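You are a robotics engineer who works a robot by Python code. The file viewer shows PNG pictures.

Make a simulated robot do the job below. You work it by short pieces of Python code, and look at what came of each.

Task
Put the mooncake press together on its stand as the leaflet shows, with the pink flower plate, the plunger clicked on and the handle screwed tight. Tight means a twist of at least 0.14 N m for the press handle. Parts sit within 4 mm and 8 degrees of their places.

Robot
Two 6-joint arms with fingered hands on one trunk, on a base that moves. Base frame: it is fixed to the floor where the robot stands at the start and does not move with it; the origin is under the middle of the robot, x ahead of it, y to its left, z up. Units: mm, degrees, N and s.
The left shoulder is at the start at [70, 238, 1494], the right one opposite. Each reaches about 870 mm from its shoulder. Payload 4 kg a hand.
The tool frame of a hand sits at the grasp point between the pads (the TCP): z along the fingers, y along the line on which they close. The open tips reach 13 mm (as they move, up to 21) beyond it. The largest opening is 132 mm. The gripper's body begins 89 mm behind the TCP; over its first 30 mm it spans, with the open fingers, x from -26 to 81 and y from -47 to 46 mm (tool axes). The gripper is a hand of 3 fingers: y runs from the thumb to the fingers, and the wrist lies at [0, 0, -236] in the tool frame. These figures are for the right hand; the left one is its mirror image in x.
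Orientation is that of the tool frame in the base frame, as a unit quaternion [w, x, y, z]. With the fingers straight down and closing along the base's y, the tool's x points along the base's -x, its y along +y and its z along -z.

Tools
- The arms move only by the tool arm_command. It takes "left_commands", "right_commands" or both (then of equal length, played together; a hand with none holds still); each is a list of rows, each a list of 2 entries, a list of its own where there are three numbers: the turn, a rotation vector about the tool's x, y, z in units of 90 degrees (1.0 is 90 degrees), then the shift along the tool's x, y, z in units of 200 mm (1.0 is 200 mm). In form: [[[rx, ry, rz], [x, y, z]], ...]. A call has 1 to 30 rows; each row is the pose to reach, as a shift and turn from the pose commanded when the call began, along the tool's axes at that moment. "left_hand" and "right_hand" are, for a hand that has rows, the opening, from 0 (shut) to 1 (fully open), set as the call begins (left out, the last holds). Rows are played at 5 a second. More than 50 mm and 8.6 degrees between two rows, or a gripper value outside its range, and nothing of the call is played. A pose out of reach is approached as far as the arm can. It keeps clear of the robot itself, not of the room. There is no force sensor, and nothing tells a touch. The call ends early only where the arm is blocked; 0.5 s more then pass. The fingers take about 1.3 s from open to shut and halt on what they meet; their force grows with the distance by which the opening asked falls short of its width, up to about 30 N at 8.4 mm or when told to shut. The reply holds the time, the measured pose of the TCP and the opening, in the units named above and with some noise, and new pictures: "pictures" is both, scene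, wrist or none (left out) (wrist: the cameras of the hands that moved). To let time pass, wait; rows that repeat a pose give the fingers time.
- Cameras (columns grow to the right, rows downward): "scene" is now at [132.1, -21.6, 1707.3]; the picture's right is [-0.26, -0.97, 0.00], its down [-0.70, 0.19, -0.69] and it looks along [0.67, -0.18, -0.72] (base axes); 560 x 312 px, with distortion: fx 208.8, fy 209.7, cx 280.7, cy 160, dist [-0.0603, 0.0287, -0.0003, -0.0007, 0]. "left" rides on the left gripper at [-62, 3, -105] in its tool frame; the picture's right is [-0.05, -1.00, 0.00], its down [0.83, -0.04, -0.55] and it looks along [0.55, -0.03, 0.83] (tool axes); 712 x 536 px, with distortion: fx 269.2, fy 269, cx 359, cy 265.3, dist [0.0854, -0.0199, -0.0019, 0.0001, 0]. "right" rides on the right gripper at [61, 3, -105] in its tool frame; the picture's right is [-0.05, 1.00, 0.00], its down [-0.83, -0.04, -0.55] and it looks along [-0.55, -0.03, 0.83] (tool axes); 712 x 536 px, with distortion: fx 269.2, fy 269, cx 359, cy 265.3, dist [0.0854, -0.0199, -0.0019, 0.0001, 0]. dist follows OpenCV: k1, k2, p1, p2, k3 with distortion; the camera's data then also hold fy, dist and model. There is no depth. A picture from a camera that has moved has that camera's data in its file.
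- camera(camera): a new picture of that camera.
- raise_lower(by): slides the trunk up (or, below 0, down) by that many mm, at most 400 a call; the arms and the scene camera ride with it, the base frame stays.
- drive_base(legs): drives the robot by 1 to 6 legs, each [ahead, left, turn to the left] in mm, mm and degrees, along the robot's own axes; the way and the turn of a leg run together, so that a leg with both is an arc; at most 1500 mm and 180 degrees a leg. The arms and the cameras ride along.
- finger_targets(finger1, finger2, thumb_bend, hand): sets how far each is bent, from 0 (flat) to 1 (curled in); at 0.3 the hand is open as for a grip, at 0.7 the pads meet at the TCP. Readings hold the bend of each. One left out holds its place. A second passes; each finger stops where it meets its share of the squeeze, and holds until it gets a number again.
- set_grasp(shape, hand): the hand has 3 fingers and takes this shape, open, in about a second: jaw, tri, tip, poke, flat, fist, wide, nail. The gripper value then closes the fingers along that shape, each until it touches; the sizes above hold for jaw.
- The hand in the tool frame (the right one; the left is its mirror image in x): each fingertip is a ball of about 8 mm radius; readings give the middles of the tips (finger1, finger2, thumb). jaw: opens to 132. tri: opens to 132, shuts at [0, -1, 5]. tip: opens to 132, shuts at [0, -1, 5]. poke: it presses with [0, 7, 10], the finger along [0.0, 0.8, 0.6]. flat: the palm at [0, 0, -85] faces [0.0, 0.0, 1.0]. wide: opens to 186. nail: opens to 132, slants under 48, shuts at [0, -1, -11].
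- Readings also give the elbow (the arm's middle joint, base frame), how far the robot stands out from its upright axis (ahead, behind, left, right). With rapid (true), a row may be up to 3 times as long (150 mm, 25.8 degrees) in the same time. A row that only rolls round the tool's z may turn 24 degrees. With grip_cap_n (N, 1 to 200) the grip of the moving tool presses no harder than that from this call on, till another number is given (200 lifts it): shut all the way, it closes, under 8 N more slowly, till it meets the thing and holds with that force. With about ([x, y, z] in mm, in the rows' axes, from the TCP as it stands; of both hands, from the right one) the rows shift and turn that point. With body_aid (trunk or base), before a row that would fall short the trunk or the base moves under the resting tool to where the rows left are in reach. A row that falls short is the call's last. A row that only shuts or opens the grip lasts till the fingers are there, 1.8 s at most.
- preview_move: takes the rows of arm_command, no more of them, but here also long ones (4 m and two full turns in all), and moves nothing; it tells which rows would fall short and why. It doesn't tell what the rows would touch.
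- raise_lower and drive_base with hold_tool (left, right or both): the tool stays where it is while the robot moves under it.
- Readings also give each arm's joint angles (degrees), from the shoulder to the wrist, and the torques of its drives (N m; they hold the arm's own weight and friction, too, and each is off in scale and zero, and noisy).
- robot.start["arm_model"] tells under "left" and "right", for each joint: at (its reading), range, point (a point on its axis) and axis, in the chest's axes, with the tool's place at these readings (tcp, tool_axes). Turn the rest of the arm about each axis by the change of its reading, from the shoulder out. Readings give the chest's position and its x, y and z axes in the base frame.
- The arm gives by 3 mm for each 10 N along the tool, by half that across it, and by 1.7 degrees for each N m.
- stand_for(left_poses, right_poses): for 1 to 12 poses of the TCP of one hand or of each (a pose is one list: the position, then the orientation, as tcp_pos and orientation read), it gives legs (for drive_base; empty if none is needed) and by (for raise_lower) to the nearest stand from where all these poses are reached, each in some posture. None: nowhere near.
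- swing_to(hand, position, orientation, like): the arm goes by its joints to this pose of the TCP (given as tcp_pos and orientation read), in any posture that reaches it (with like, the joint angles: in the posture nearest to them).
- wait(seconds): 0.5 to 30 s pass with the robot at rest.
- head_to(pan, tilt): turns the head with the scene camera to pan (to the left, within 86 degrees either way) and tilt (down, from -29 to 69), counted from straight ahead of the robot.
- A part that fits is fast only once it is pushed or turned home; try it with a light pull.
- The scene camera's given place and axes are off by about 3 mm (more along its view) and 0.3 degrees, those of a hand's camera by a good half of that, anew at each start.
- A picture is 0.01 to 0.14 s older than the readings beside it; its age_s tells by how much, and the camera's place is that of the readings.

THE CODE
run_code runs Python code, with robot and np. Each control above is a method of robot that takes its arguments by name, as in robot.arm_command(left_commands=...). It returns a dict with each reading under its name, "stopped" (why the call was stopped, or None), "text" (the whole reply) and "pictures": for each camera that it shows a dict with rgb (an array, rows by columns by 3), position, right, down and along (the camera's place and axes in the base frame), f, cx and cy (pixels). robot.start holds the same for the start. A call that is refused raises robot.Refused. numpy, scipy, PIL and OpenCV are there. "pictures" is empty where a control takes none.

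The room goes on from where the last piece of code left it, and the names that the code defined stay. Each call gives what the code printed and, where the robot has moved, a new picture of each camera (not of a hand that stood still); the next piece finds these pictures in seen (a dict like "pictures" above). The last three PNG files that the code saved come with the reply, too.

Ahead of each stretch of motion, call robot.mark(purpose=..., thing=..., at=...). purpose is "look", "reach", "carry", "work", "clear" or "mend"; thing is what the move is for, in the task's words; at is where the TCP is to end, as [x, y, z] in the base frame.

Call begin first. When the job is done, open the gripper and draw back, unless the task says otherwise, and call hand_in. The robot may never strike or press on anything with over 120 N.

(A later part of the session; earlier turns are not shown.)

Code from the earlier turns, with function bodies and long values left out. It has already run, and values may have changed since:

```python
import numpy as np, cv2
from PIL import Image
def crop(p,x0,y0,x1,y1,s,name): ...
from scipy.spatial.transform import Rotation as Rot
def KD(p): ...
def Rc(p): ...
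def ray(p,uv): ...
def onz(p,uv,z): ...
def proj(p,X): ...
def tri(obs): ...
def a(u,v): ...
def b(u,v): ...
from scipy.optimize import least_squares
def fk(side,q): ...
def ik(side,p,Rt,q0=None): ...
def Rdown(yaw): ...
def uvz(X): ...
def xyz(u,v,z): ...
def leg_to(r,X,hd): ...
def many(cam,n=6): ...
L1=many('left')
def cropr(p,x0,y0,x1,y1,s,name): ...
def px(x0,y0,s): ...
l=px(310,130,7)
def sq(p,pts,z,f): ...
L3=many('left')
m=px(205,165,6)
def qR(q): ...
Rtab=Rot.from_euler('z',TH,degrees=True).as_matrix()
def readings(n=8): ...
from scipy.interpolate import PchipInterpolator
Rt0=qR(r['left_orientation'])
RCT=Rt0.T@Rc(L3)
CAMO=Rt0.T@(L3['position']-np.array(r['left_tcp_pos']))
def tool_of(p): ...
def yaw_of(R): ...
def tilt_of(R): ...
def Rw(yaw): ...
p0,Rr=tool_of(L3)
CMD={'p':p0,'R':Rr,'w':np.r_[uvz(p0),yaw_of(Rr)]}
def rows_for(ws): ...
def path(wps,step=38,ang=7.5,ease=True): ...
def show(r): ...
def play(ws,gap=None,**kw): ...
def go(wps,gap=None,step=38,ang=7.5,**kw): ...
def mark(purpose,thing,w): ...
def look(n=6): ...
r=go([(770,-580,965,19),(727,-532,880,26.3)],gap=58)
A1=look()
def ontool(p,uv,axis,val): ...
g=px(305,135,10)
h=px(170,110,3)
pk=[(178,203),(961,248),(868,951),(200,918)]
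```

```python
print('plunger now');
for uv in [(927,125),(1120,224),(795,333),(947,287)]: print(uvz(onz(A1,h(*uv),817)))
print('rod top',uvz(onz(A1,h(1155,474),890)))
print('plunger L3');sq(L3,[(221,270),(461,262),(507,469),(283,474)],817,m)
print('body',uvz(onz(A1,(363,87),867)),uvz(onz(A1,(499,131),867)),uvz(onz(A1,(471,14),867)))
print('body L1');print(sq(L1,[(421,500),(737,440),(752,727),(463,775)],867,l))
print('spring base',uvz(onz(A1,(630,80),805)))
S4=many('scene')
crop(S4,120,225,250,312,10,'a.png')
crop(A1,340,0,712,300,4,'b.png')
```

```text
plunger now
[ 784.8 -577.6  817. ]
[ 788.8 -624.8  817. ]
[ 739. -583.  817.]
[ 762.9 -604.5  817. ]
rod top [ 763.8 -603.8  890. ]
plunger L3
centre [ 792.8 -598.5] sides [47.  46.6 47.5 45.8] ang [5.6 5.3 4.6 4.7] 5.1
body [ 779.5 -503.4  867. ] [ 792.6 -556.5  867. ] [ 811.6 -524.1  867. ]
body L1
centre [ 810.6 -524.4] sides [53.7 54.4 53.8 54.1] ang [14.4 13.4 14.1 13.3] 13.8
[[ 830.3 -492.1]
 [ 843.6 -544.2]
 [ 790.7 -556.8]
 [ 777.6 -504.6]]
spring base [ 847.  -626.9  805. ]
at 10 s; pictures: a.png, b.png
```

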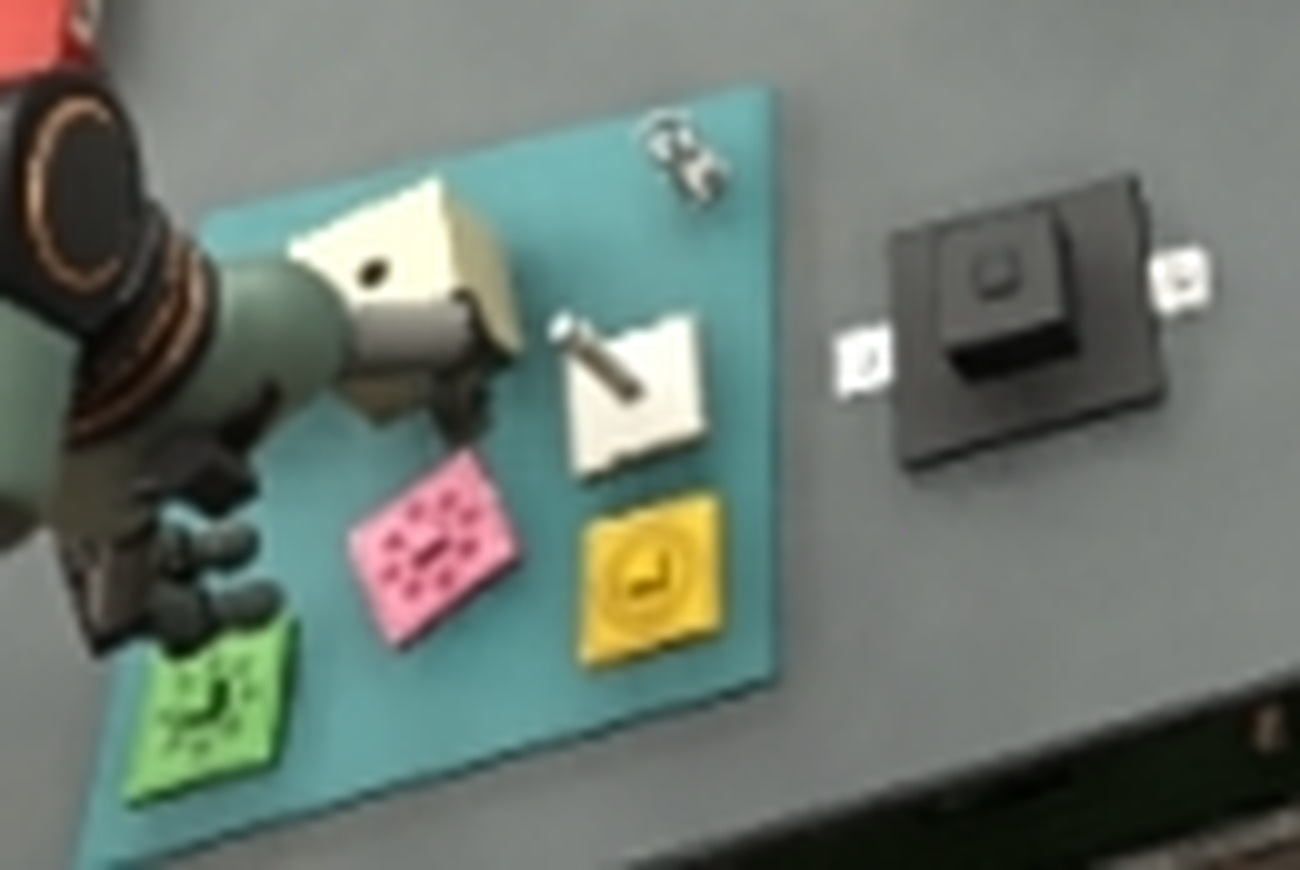

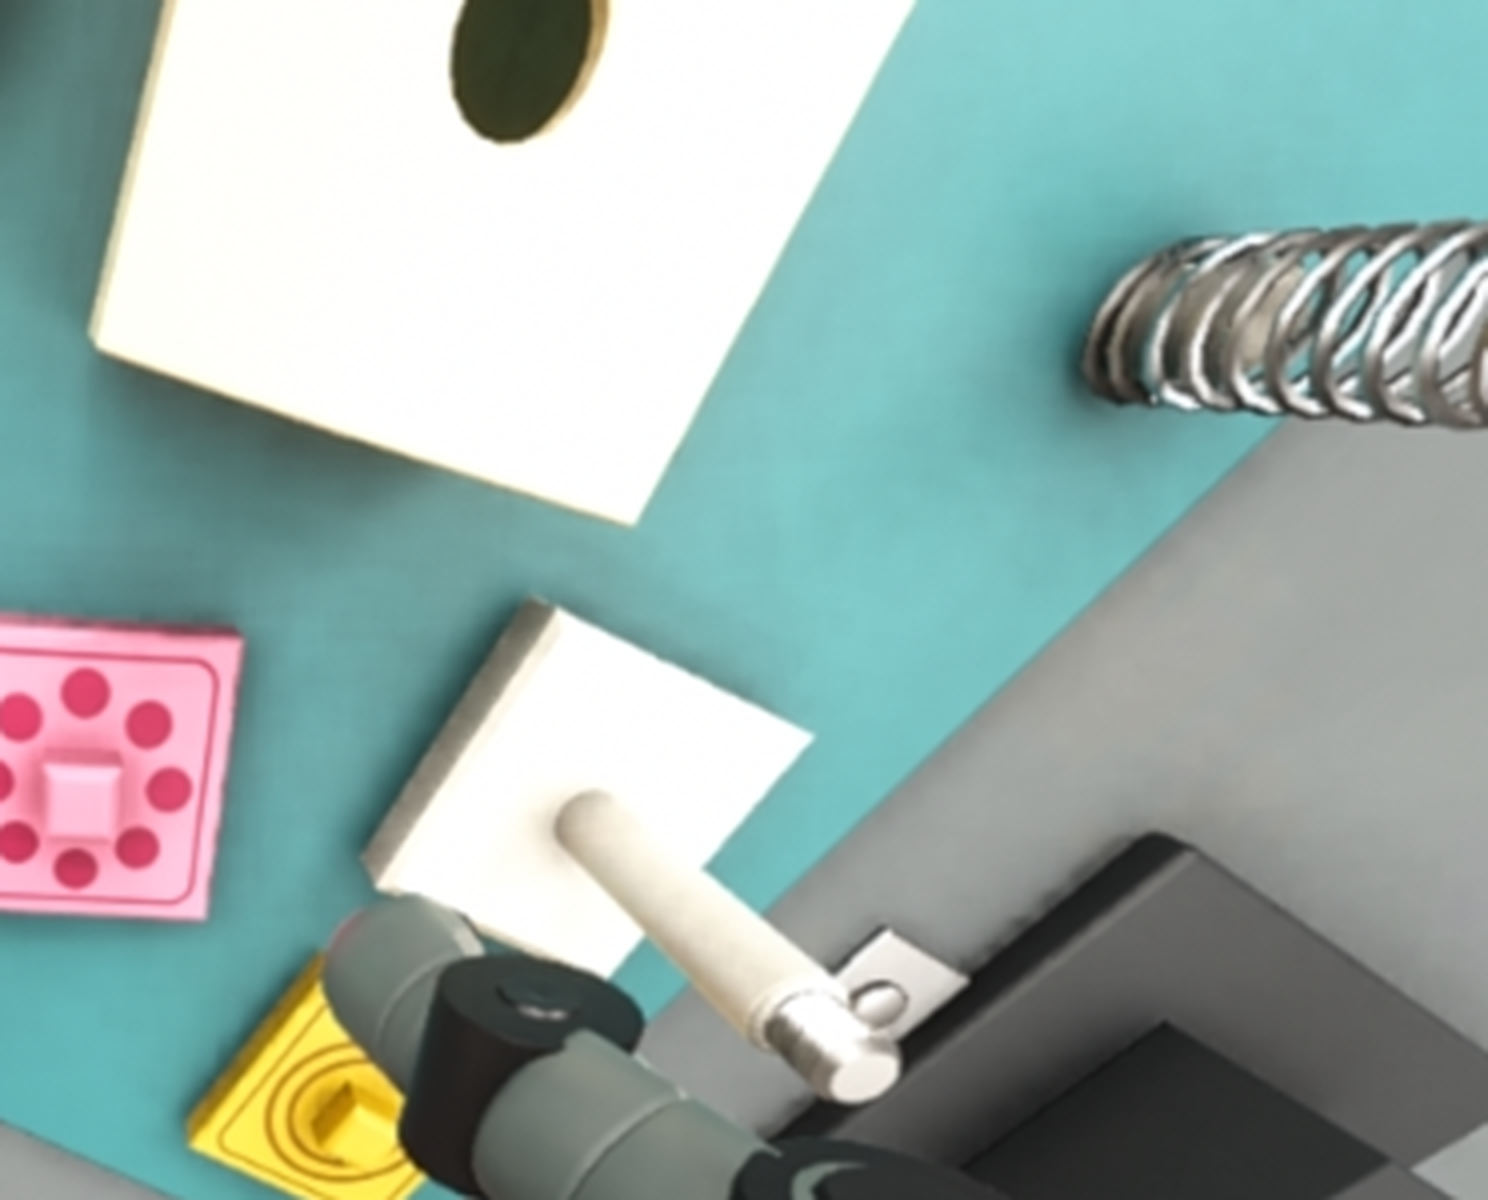

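```python
crop(A1,410,210,650,500,4,'a.png')
for x in (-10,-12,-14,-16):
    print(x,[ontool(A1,uv,0,x) for uv in [(572,304),(614,328),(590,290),(473,250),(501,258),(450,250)]])
for n,uv in [('mid link c',(500,292)),('mid link c2',(485,281)),('prox c',(545,420)),('prox c2',(550,360))]: print(n,ontool(A1,uv,0,0))
rod=xyz(763.5,-603.8,890);print(Rw(26.5).T@(rod-xyz(728.5,-531,818)))
```

```text
-10 [array([-10. , -61.8, -44.1]), array([-10. , -66.5, -53.1]), array([-10. , -71.8, -37. ]), array([-10. , -43.9, -14.4]), array([-10. , -52.3, -19.6]), array([-10. , -34.8, -15.1])]
-12 [array([-12. , -59.3, -46.5]), array([-12. , -63.8, -55.1]), array([-12. , -68.9, -39.6]), array([-12. , -42.1, -17.9]), array([-12. , -50.2, -22.9]), array([-12. , -33.4, -18.6])]
-14 [array([-14. , -56.8, -48.9]), array([-14. , -61.1, -57.2]), array([-14. , -66. , -42.3]), array([-14. , -40.3, -21.5]), array([-14. , -48. , -26.3]), array([-14. , -31.9, -22.1])]
-16 [array([-16. , -54.3, -51.3]), array([-16. , -58.4, -59.2]), array([-16. , -63.1, -45. ]), array([-16. , -38.5, -25. ]), array([-16. , -45.9, -29.6]), array([-16. , -30.4, -25.7])]
mid link c [  0.  -52.  -27.2]
mid link c2 [ -0.  -49.1 -20.8]
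prox c [  0.  -41.8 -72.7]
prox c2 [  0.  -52.6 -56.4]
[  1.2 -80.8 -72. ]
at 10 s; pictures: a.png
```

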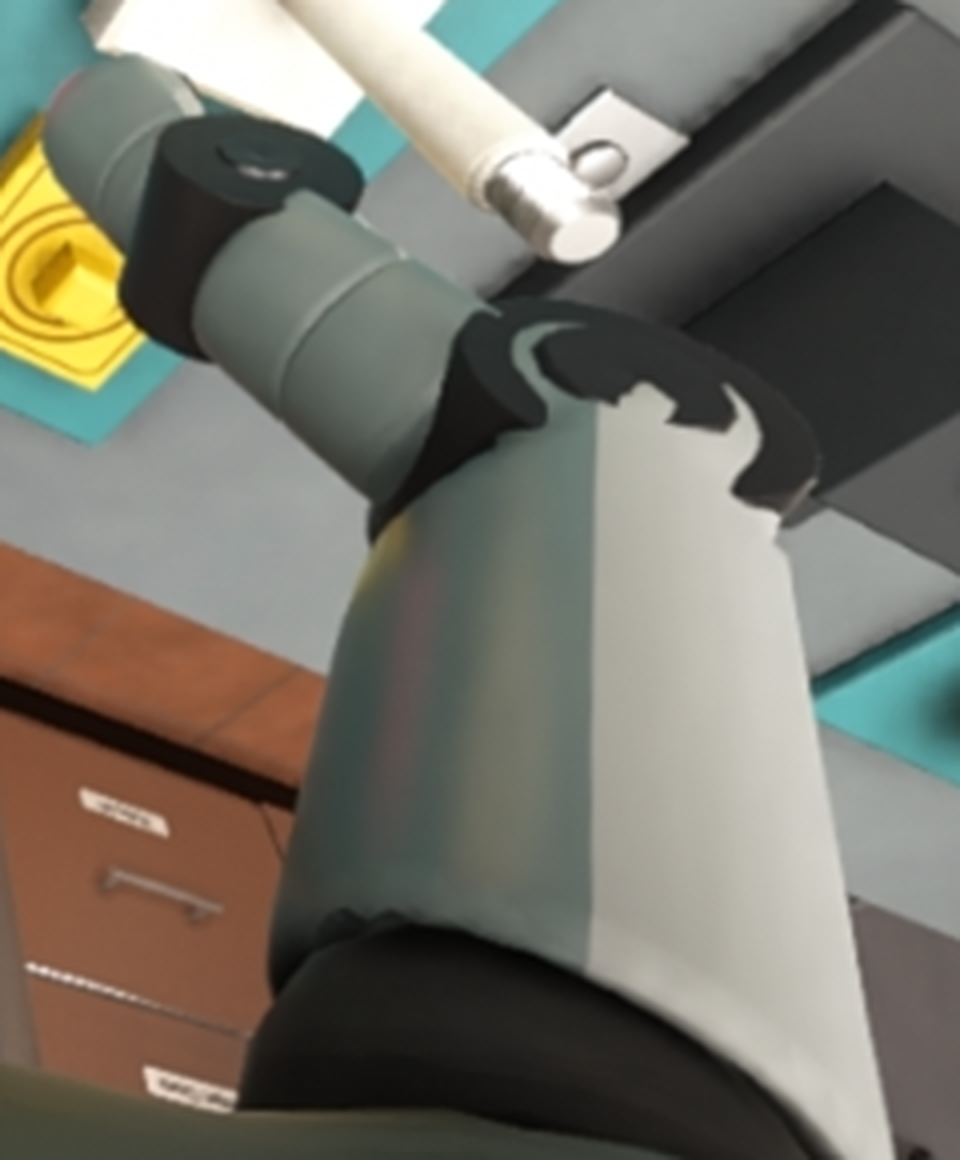

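```python
mark('reach','pink flower plate',(728,-530,818.5))
r=go([(727.8,-530,860,26.5),(727.8,-530,818.5,26.5)],gap=54,step=18)
A2=look()
crop(A2,200,130,560,340,4,'a.png')
```

```text
stop None | t 11.8 tcp [ 728.  -529.6  819.7] yaw 26.3 tilt [0.1 0. ] cmd [ 727.8 -530.   818.5   26.5] gap 54.1
  tips [[-11.1, 34.8, 4.7], [12.1, 34.9, 4.4], [0.2, -35.9, 4.0]] bend [0.54, 0.54, 0.54] q [5.5, 14.7, 0.0, 75.5, 14.7, -81.3, 112.8] tau [4.92, 2.44, -0.72, 5.47, -0.01, -0.14, -0.02]
look tcp [ 728.2 -529.5  819.3] yaw 26.37 tilt [0.24, 0.04]
at 12 s; pictures: scene, left, a.png
```

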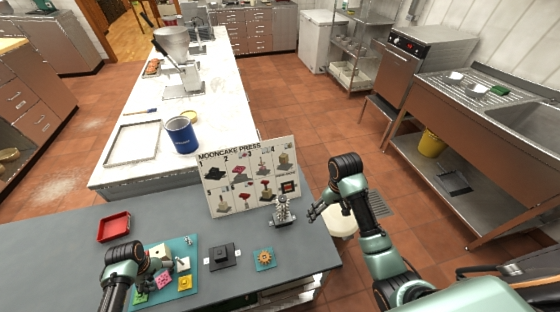

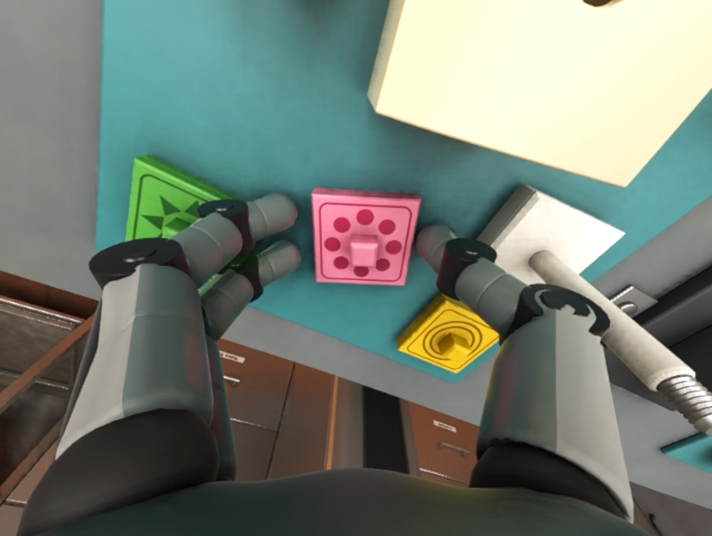

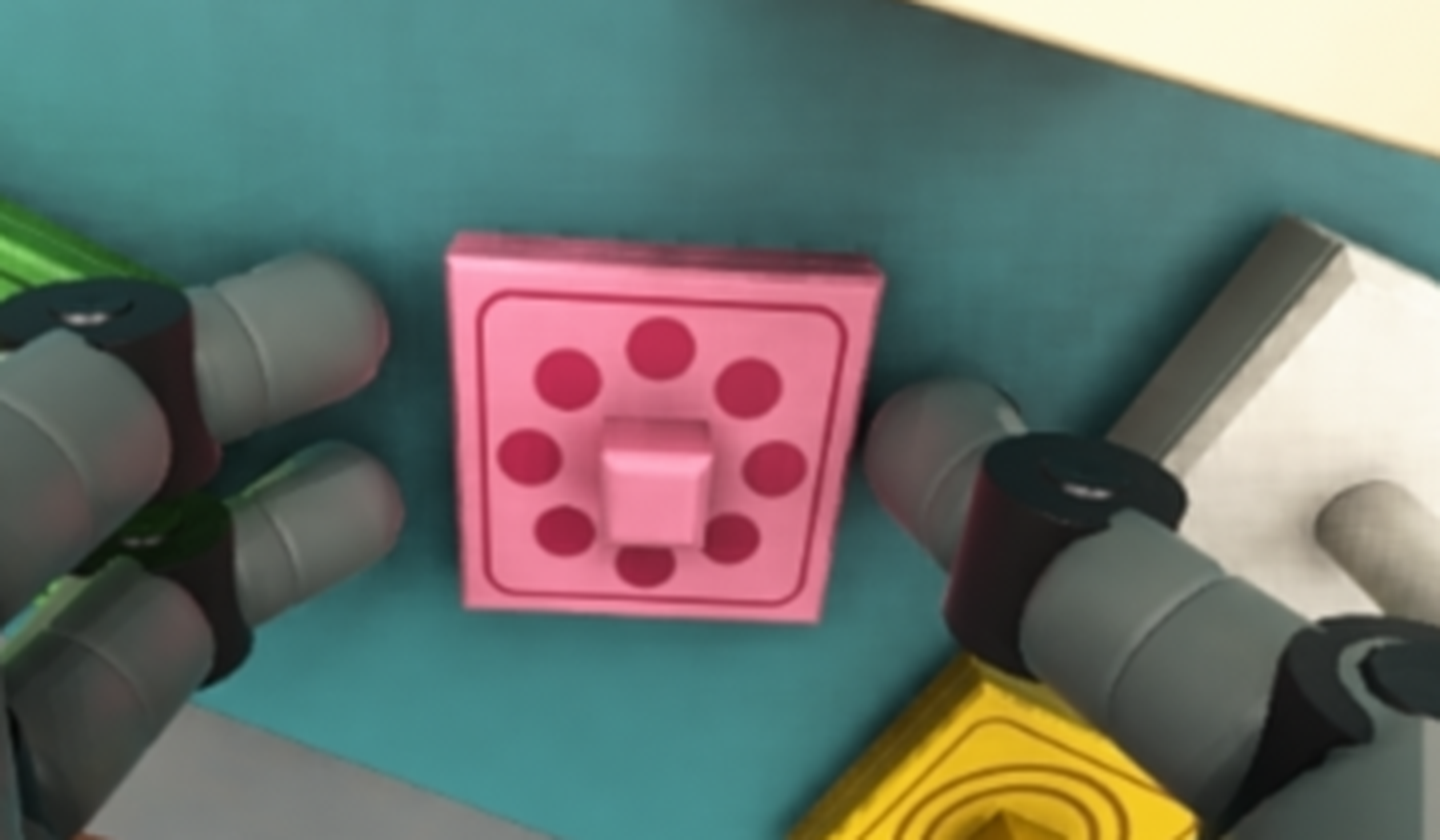

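```python
from scipy import ndimage as ndi
def blob(p,uv,rad,ch=1):
    x,y=int(round(uv[0])),int(round(uv[1]));R=int(rad*1.35)+1
    sub=p['rgb'][y-R:y+R+1,x-R:x+R+1,ch].astype(float)
    big=cv2.resize(sub,None,fx=8,fy=8,interpolation=cv2.INTER_CUBIC)
    n=big.shape[0];yy,xx=np.mgrid[:n,:n];rr=np.hypot(xx-n/2+.5,yy-n/2+.5)/8
    th=(np.median(big[rr<rad*.5])+np.percentile(big[(rr>rad*1.1)&(rr<rad*1.35)],50))/2
    lab,_=ndi.label((big<th)&(rr<rad*1.35));k=lab[n//2,n//2];cy,cx=ndi.center_of_mass(lab==k)
    return (x-R+(cx+.5)/8-.5,y-R+(cy+.5)/8-.5)
k=px(200,130,4)
d1=[g(563,382),g(721,461),g(772,624),g(693,769),g(391,755),g(328,601),g(397,442)]
d2=[k(661,348),k(749,388),k(774,468),k(729,538),k(565,531),k(530,457),k(568,379)]
d1=[blob(A1,u,5.7) for u in d1];d2=[blob(A2,u,7.5) for u in d2]
for u1,u2 in zip(d1,d2):
    X,e=tri([(A1,u1),(A2,u2)]);print(uvz(X),e)
for z in (811,812,813,814,815):
    X1=np.array([uvz(onz(A1,u,z)) for u in d1]);X2=np.array([uvz(onz(A2,u,z)) for u in d2])
    print(z,np.linalg.norm(X1[2]-X1[5]).round(2),np.linalg.norm(X2[2]-X2[5]).round(2),(X1[2]+X1[5])/2,(X2[2]+X2[5])/2)
sq(A2,[(446,254),(886,276),(820,624),(462,608)],813,k)
print([ontool(A2,u,2,5) for u in [k(446,254),k(886,276),k(820,624),k(462,608)]])
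```

```text
[ 742.2 -524.3  817.6] [0.2, 0.2]
[ 742.8 -535.   817.4] [0.1, 0.1]
[ 735.7 -543.2  817.3] [0.1, 0.1]
[ 724.7 -544.   816.6] [0.2, 0.2]
[ 715.5 -526.4  815.9] [0.2, 0.2]
[ 722.7 -518.1  816.1] [0.2, 0.2]
[ 733.8 -517.3  816.9] [0.2, 0.2]
811 29.26 29.67 [ 727.4 -531.6  811. ] [ 726.5 -532.5  811. ]
812 29.09 29.41 [ 727.7 -531.4  812. ] [ 727.  -532.2  812. ]
813 28.92 29.15 [ 728.  -531.2  813. ] [ 727.5 -531.9  813. ]
814 28.76 28.89 [ 728.3 -531.   814. ] [ 728.  -531.6  814. ]
815 28.59 28.63 [ 728.6 -530.9  815. ] [ 728.5 -531.4  815. ]
centre [ 728.  -531.7] sides [46.8 47.1 47.  46.9] ang [26.3 26.2 26.1 26.1] 26.2
[array([-22.8,  21.2,   5. ]), array([-22.8, -25.1,   5. ]), array([ 23.8, -25. ,   5. ]), array([23.6, 21.5,  5. ])]
at 12 s; pictures: none, as the robot has not moved
```

```python
r=play([np.array([727.9,-530.3,819,26.4])],gap=0,grip_cap_n=14)
A3=look(3)
mark('carry','pink flower plate',(756,-747.5,860))
r=go([(727.9,-530.3,845,26.4)],step=10)
A4=look()
crop(A3,250,150,480,320,5,'a.png');crop(A4,250,150,480,320,5,'b.png')
```

```text
stop None | t 12.5 tcp [ 728.1 -529.7  820.1] yaw 26.3 tilt [-0.   0.2] cmd [ 727.9 -530.3  819.    26.4] gap 43.9
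  tips [[-11.7, 29.9, 4.4], [11.2, 31.0, 6.0], [-0.3, -30.9, 4.2]] bend [0.56, 0.56, 0.57] q [5.5, 14.6, 0.0, 75.7, 14.5, -81.5, 112.8] tau [4.42, 2.6, -0.72, 6.44, 0.26, -0.08, 0.03]
look tcp [ 728.3 -529.6  819.6] yaw 26.35 tilt [0.18, 0.12]
stop None | t 13.8 tcp [ 726.  -530.4  844.7] yaw 26.4 tilt [ 0.  -0.1] cmd [ 727.9 -530.3  845.    26.4] gap 14.3
  tips [[-11.7, 16.4, 4.8], [12.2, 16.0, 5.6], [-0.3, -14.7, 3.6]] bend [0.65, 0.65, 0.66] q [4.2, 15.8, 0.0, 81.4, 15.8, -85.8, 114.1] tau [6.23, 3.47, -0.67, 7.56, 0.06, -0.14, -0.04]
look tcp [ 727.4 -529.7  844. ] yaw 26.43 tilt [0.1, 0.02]
at 14 s; pictures: scene, left, a.png, b.png
```

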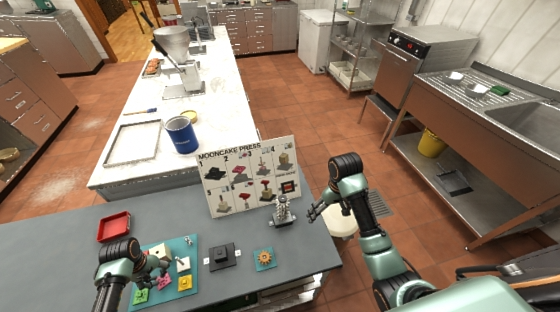

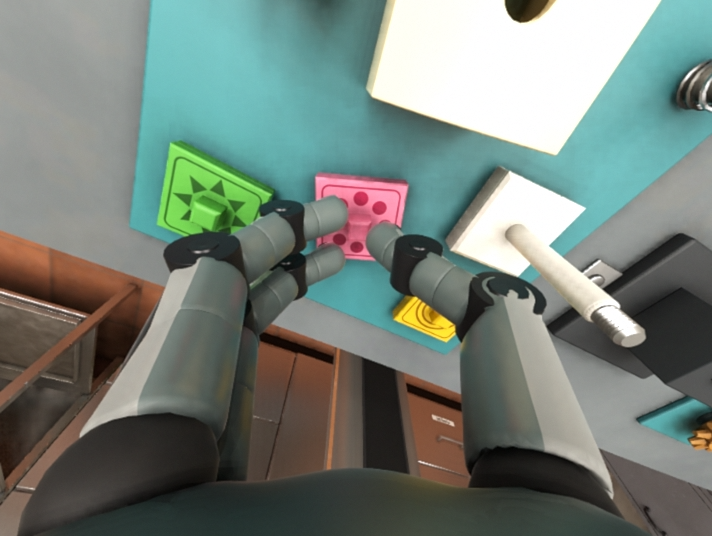

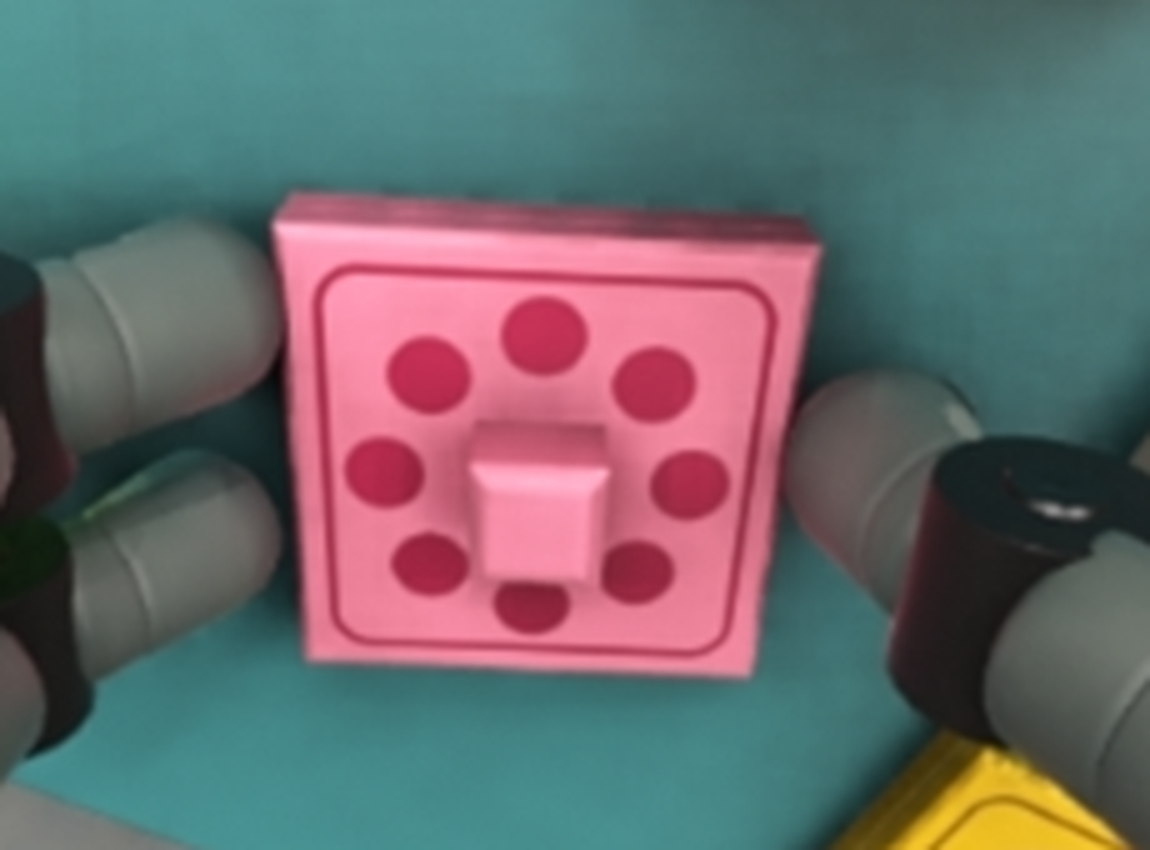

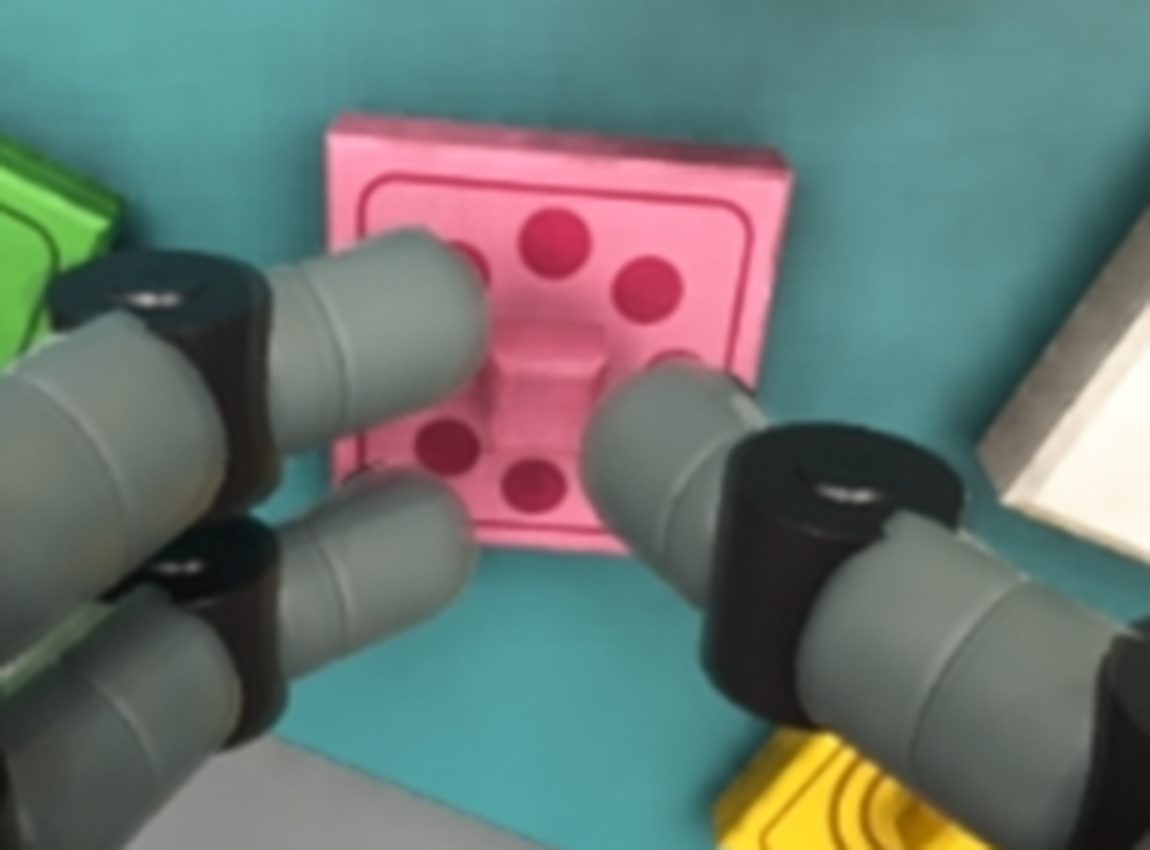

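```python
r=robot.wait(seconds=0.5);show(r)
n_=px(250,150,5)
d4=[blob(A4,n_(*u),6.6) for u in [(555,243),(647,290),(447,446),(533,485)]]
d3=[blob(A3,n_(*u),7.7) for u in [(544,335),(654,384),(689,484),(636,572),(430,564),(384,472),(429,375)]]
for z in (813,815,817):
    print(z,'A4',[uvz(onz(A4,u,z))[:2] for u in d4],'A3',[uvz(onz(A3,d3[i],z))[:2] for i in (0,1,4)])
def vert(p,top,bot,z):
    X=onz(p,top,z);o,d=ray(p,bot);t=((X-o)[:2]@d[:2])/(d[:2]@d[:2]);return z-(o+t*d)[2]
print('thick A2',vert(A2,k(660,265),k(664,244),815),'A3',vert(A3,n_(548,232),n_(551,203),815),'A4',vert(A4,n_(560,153),n_(562,132),815))
print('stud',vert(A3,n_(540,463),n_(542,423),825),'w',np.linalg.norm(onz(A3,n_(474,422),815)-onz(A3,n_(607,427),815)))
# overlay of the tips as read
def overlay(p,tips,x0,y0,x1,y1,s,name,extra=None):
    im=np.array(Image.fromarray(p['rgb'][y0:y1,x0:x1]).resize(((x1-x0)*s,(y1-y0)*s),Image.BICUBIC))
    f=lambda uv:(int(round((uv[0]-x0+.5)*s-.5)),int(round((uv[1]-y0+.5)*s-.5)))
    for t in tips:
        C=p['t']+p['R']@np.array(t);v=C-p['position'];v/=np.linalg.norm(v);e1=np.cross(v,[0,1,0]);e1/=np.linalg.norm(e1);e2=np.cross(v,e1)
        for a_ in np.linspace(0,2*np.pi,60): cv2.circle(im,f(proj(p,C+8.35*(np.cos(a_)*e1+np.sin(a_)*e2))[0]),1,(255,255,0),-1)
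    if extra is not None:
        for X in extra: cv2.circle(im,f(proj(p,X)[0]),1,(255,0,0),-1)
    Image.fromarray(im).save(name)
overlay(A3,[[-11.7, 29.9, 4.4], [11.2, 31.0, 6.0], [-0.3, -30.9, 4.2]],250,170,480,300,6,'a.png')
A5=look()
overlay(A5,r['left_fingertips'],250,170,480,300,6,'b.png')
```

```text
stop None | t 14.6 tcp [ 726.  -530.4  844.6] yaw 26.4 tilt [ 0.  -0.1] cmd [ 727.9 -530.3  845.    26.4] gap 0.0
  tips [[-11.4, 5.3, 4.9], [12.2, 5.1, 5.3], [0.0, -6.1, 4.0]] bend [0.71, 0.71, 0.7] q [4.2, 15.8, 0.0, 81.4, 15.8, -85.8, 114.1] tau [6.02, 2.89, -0.92, 8.01, 0.03, -0.15, -0.01]
813 A4 [array([ 738.4, -524.2]), array([ 738.9, -535.3]), array([ 711.7, -525.3]), array([ 712.1, -536.3])] A3 [array([ 739.2, -523.1]), array([ 740. , -534.2]), array([ 712.4, -525.1])]
815 A4 [array([ 739.1, -523.8]), array([ 739.5, -534.8]), array([ 712.7, -524.9]), array([ 713.2, -535.7])] A3 [array([ 739.9, -522.7]), array([ 740.7, -533.6]), array([ 713.7, -524.7])]
817 A4 [array([ 739.7, -523.5]), array([ 740.1, -534.2]), array([ 713.7, -524.5]), array([ 714.2, -535.2])] A3 [array([ 740.7, -522.3]), array([ 741.4, -533. ]), array([ 714.9, -524.2])]
thick A2 6.604925439304566 A3 7.47956084921384 A4 7.241438490125233
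stud 7.44628963750813 w 12.205764513756403
look tcp [ 727.6 -529.7  844. ] yaw 26.43 tilt [0.1, 0.02]
at 15 s; pictures: scene, left, a.png, b.png
```

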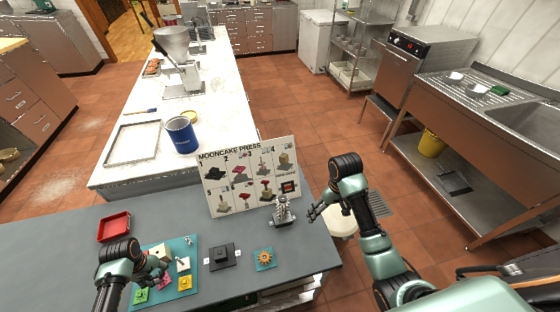

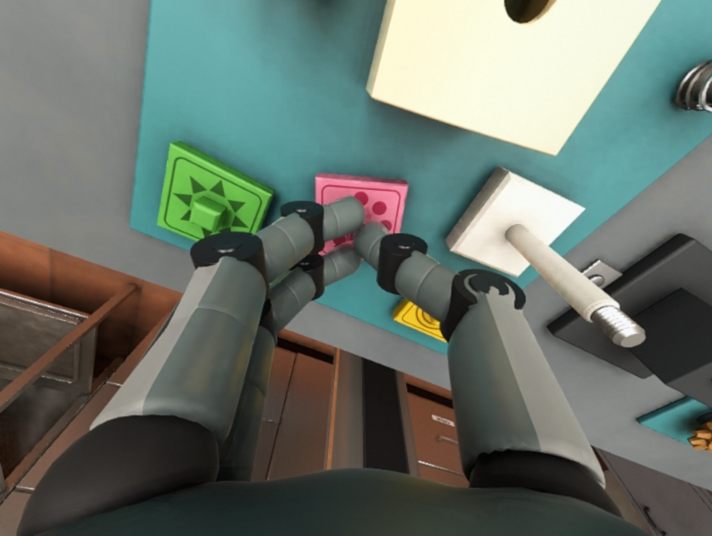

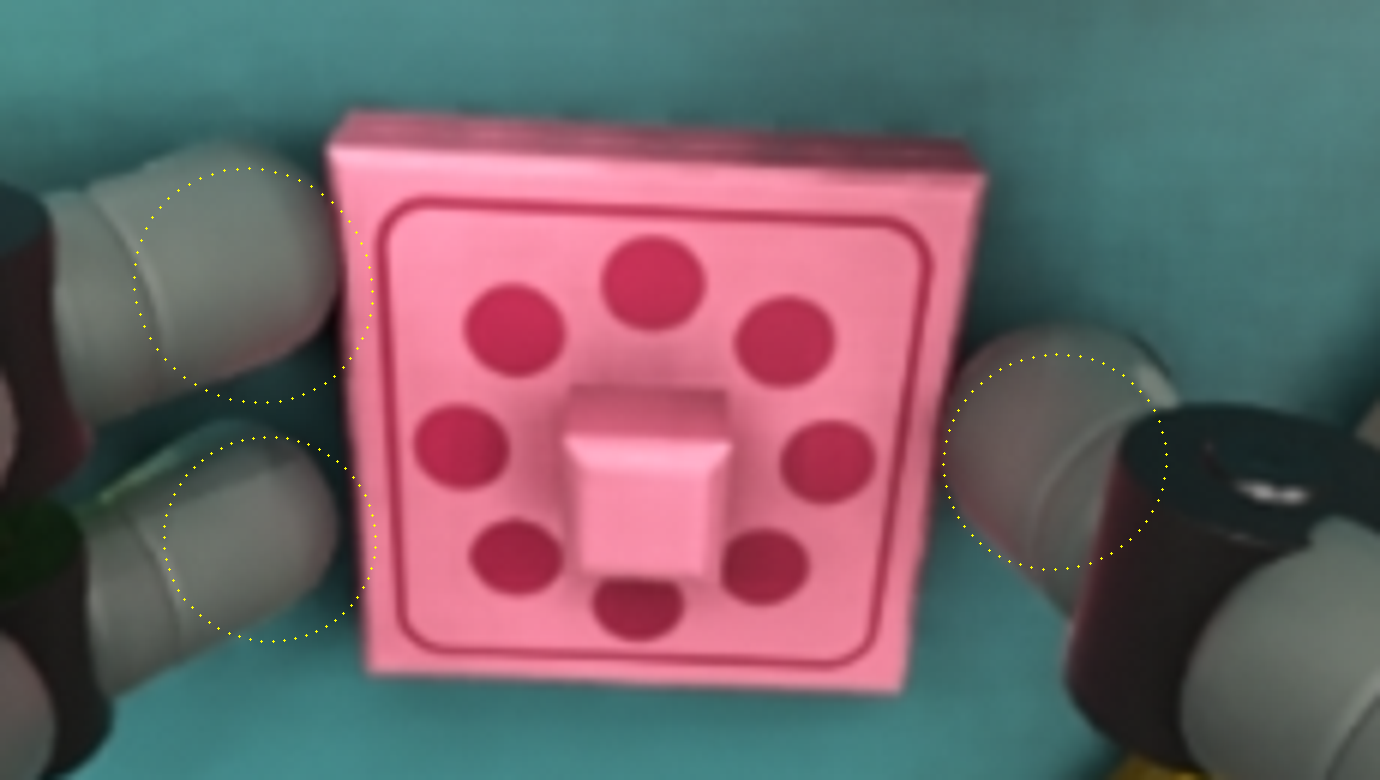

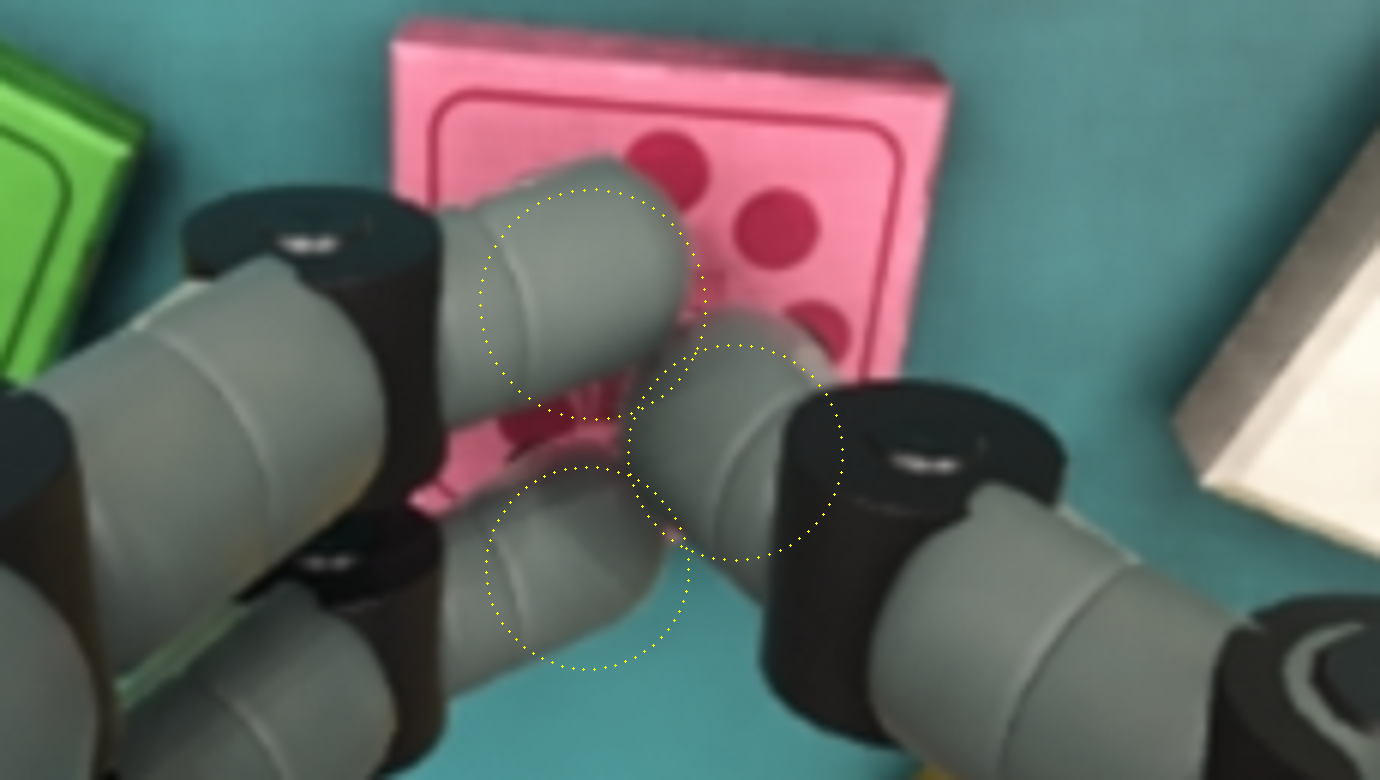

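```python
mark('mend','pink flower plate',(718,-510,862))
r=go([(718,-510,862,25.5)],step=20)
r=robot.set_grasp(shape='nail',hand='left');show(r)
r=play([CMD['w']],gap=26,grip_cap_n=200)
A6=look()
```

```text
stop None | t 15.5 tcp [ 716.4 -510.5  859.8] yaw 25.6 tilt [0.1 0. ] cmd [ 718.  -510.   862.    25.5] gap 0.0
  tips [[-12.4, 1.6, 5.0], [11.3, 2.6, 3.7], [-0.3, -2.8, 2.8]] bend [0.72, 0.72, 0.7] q [1.9, 20.1, 0.0, 85.8, 20.0, -87.8, 114.3] tau [5.79, 4.13, -0.53, 7.65, 0.02, -0.16, -0.03]
stop None | t 16.6 tcp [ 716.3 -510.6  862. ] yaw 25.6 tilt [0. 0.] cmd [ 718.  -510.   862.    25.5] gap 131.9
  tips [[-12.1, 70.1, 7.6], [12.7, 70.0, 6.5], [-0.2, -71.9, 6.1]] bend [0.32, 0.32, 0.32] q [2.0, 20.0, 0.0, 85.7, 20.0, -87.9, 114.2] tau [5.52, 4.04, -0.85, 7.81, 0.05, -0.15, 0.02]
stop None | t 19.1 tcp [ 716.3 -510.6  862. ] yaw 25.6 tilt [0. 0.] cmd [ 718.  -510.   862.    25.5] gap 26.6
  tips [[-12.5, 20.1, -11.5], [11.5, 19.8, -11.4], [0.6, -21.7, -12.3]] bend [0.68, 0.68, 0.51] q [2.0, 20.0, 0.0, 85.7, 20.0, -87.9, 114.2] tau [5.59, 4.39, -0.83, 7.68, 0.01, -0.13, -0.02]
look tcp [ 716.9 -510.1  861.6] yaw 25.76 tilt [0.04, 0.01]
at 19 s; pictures: scene, left
```

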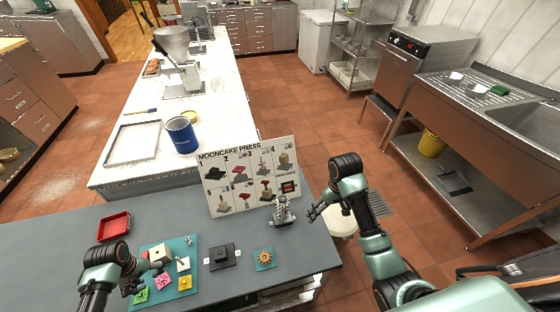

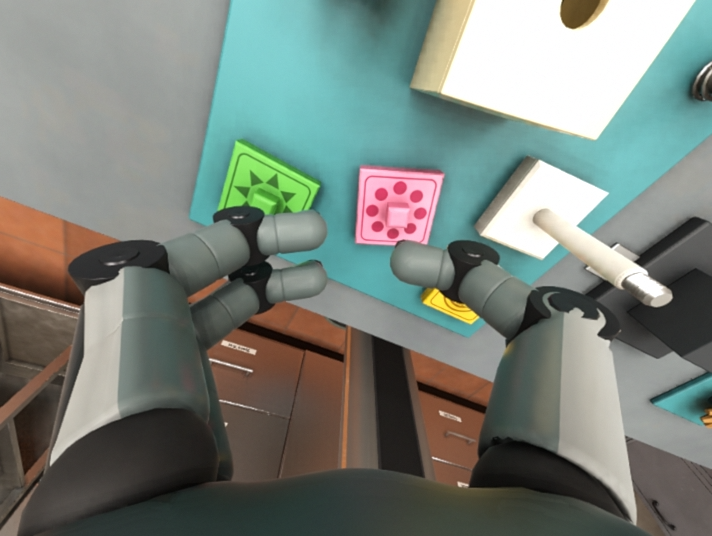

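```python
overlay(A6,r['left_fingertips'],200,185,520,325,5,'a.png')
crop(A6,250,195,460,310,7,'b.png')
for n,uv,x in [('knuckle',(117,257),-22.5),('knuckle out',(69,272),-22.5),('mid',(238,213),-21),('mid out',(213,217),-21),('th knuckle',(577,305),-10.5),('th kn out',(595,291),-10.5),('th mid',(473,251),-9),('th mid out',(499,258),-9)]: print(n,ontool(A6,uv,0,x))
```

```text
knuckle [-22.5  59.4 -48.4]
knuckle out [-22.5  64.3 -55. ]
mid [-21.   43.9 -15. ]
mid out [-21.   50.4 -19.5]
th knuckle [-10.5 -62.3 -45.1]
th kn out [-10.5 -72.2 -38. ]
th mid [ -9.  -44.5 -13.4]
th mid out [ -9.  -52.6 -18. ]
at 19 s; pictures: a.png, b.png
```

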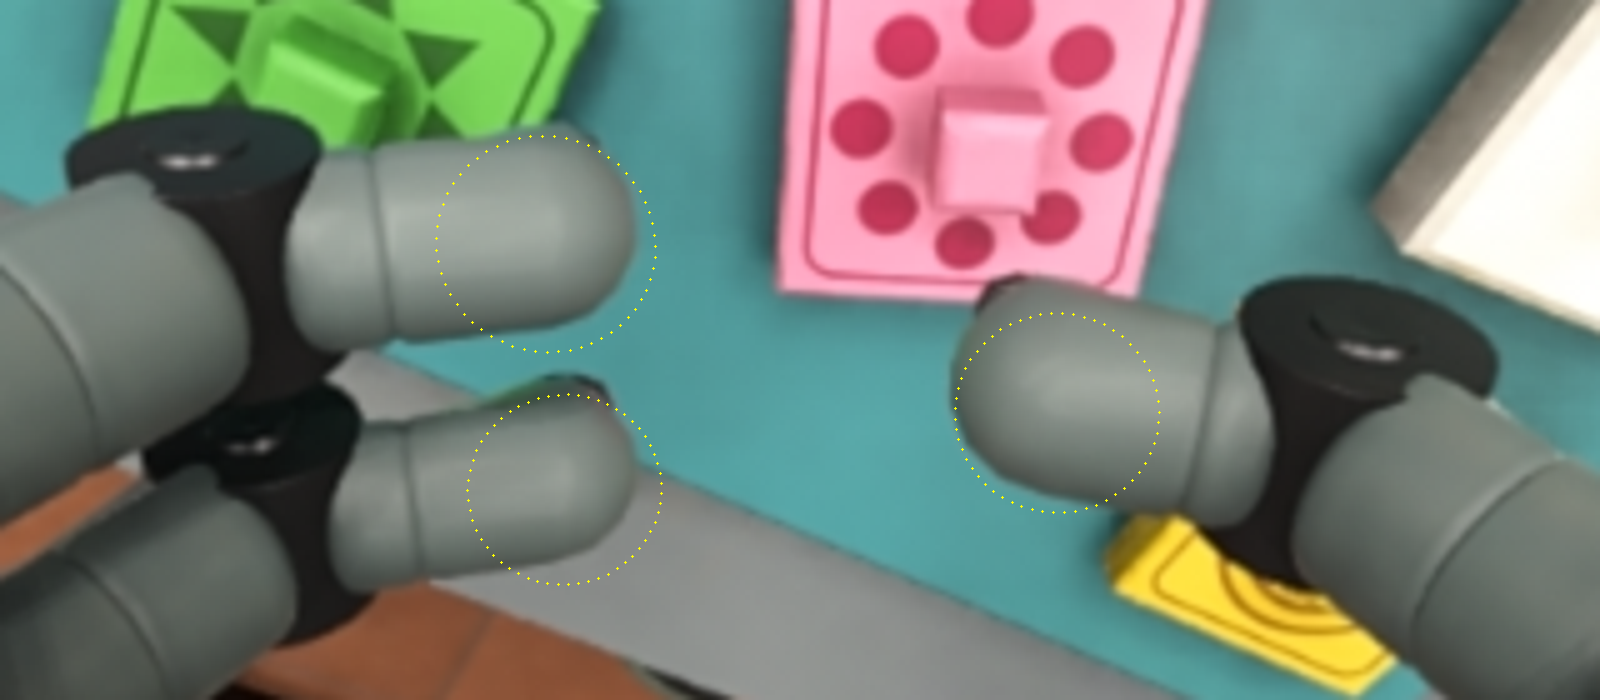

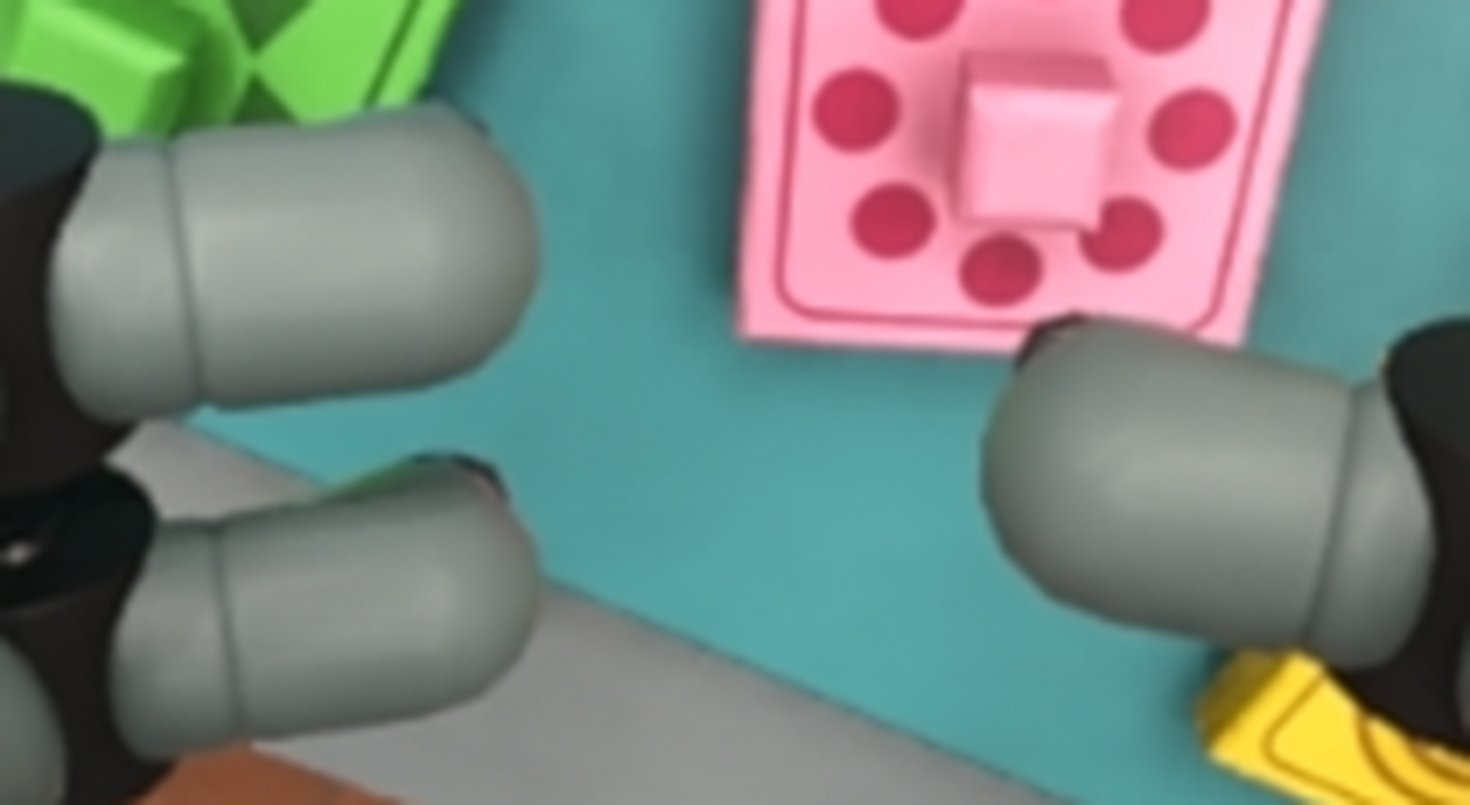

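```python
w_=px(200,185,5)
def plate_fit(p,dots,z,frame=None):
    # dots: {k:uv}, k-th dot lies at angle -45*k from dot 0
    ks=list(dots);X=np.array([uvz(onz(p,dots[k_],z))[:2] for k_ in ks])
    def f(x): return (np.array([x[:2]+x[3]*np.array([np.cos(np.radians(x[2]-45*k_)),np.sin(np.radians(x[2]-45*k_))]) for k_ in ks])-X).ravel()
    s=least_squares(f,[*X.mean(0),20,14]);return s.x.round(2).tolist(),round(float(np.abs(s.fun).max()),2)
d6={0:w_(999,16),1:w_(1082,57),2:w_(1100,142),4:w_(964,242),5:w_(887,208),6:w_(861,128),7:w_(906,47)}
d6={k_:blob(A6,u,6) for k_,u in d6.items()}
for z in (813,814,815,816): print(z,plate_fit(A6,d6,z),plate_fit(A3,dict(zip([0,1,2,3,5,6,7],d3)),z),plate_fit(A1,dict(zip([0,1,2,3,5,6,7],d1)),z))
Xr,e=tri([(A6,(660,296)),(A1,h(1155,474))]);print('rod',uvz(Xr),e)
for uv in [(537,160),(607,193),(539,260),(480,235)]: 
    X=onz(A6,uv,819);print(uvz(X),Rw(25).T@(X-xyz(727,-530,812)))
print(Rw(25).T@(Xr-xyz(727,-530,812)))
```

```text
813 ([725.59, -530.64, 24.9, 14.48], 0.07) ([726.17, -529.67, 26.75, 14.53], 0.1) ([728.01, -531.19, 26.34, 14.45], 0.12)
814 ([725.88, -530.32, 24.9, 14.39], 0.07) ([726.67, -529.4, 26.75, 14.4], 0.1) ([728.32, -531.02, 26.34, 14.36], 0.12)
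815 ([726.18, -529.99, 24.9, 14.3], 0.07) ([727.16, -529.14, 26.75, 14.28], 0.1) ([728.62, -530.85, 26.34, 14.28], 0.12)
816 ([726.47, -529.67, 24.9, 14.2], 0.06) ([727.66, -528.87, 26.75, 14.15], 0.1) ([728.93, -530.67, 26.34, 14.2], 0.12)
rod [ 764.3 -602.9  890.7] [0.4, 0.4]
[ 784.  -576.5  819. ] [-32.  -66.3  -7. ]
[ 788.7 -622.3  819. ] [ -16.9 -109.7   -7. ]
[ 742.3 -626.2  819. ] [ 26.7 -93.7  -7. ]
[ 738.7 -581.8  819. ] [ 11.3 -51.9  -7. ]
[ -3.  -81.8 -78.7]
at 19 s; pictures: none, as the robot has not moved
```

```python
b_=px(250,195,7)
def mid_ray(p,u1,u2):
    o,d1_=ray(p,u1);o,d2_=ray(p,u2);d=d1_+d2_;d/=np.linalg.norm(d)
    return p['R'].T@(o-p['t']),p['R'].T@d,np.arccos(d1_@d2_)/2
for n,u1,u2 in [('f1 seam',(172,147),(200,402)),('f2 seam',(218,523),(240,733)),('th seam',(1358,387),(1310,652)),('f1',(300,125),(325,398)),('f2',(320,503),(345,724)),('th',(1220,347),(1170,632))]:
    o,d,ha=mid_ray(A6,b_(*u1),b_(*u2))
    print(n,[ (o+d*(z-o[2])/d[2]).round(1).tolist() for z in (-15,-13,-11)],'r',round(np.sin(ha)*(-13-o[2])/d[2],2))
```

```text
f1 seam [[-13.4, 31.7, -15.0], [-12.4, 32.3, -13.0], [-11.3, 33.0, -11.0]] r 6.9
f2 seam [[10.4, 32.0, -15.0], [12.0, 32.6, -13.0], [13.5, 33.3, -11.0]] r 6.53
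th seam [[-1.0, -33.0, -15.0], [0.4, -33.8, -13.0], [1.7, -34.6, -11.0]] r 7.97
f1 [[-14.6, 24.9, -15.0], [-13.6, 25.4, -13.0], [-12.5, 25.9, -11.0]] r 7.36
f2 [[9.0, 25.7, -15.0], [10.5, 26.2, -13.0], [12.1, 26.7, -11.0]] r 6.85
th [[-2.6, -24.7, -15.0], [-1.3, -25.3, -13.0], [-0.0, -25.9, -11.0]] r 8.5
at 19 s; pictures: none, as the robot has not moved
```

```python
mark('mend','pink flower plate',(725.5,-529.5,810.5))
r=go([(725.6,-529.3,846,24.9),(725.6,-529.3,810.5,24.9)],gap=21,step=16)
A7=look()
crop(A7,230,150,530,340,5,'a.png')
```

```text
stop None | t 20.5 tcp [ 725.1 -528.6  811. ] yaw 25.0 tilt [-0.   0.1] cmd [ 725.6 -529.3  810.5   24.9] gap 20.7
  tips [[-11.4, 17.4, -11.3], [12.5, 18.6, -11.3], [0.6, -18.7, -11.8]] bend [0.7, 0.7, 0.53] q [5.6, 14.7, 0.0, 73.8, 14.8, -79.8, 111.1] tau [4.95, 2.18, -0.81, 5.59, 0.04, -0.07, -0.02]
look tcp [ 725.2 -527.8  811.1] yaw 25.11 tilt [0.07, -0.03]
at 20 s; pictures: scene, left, a.png
```

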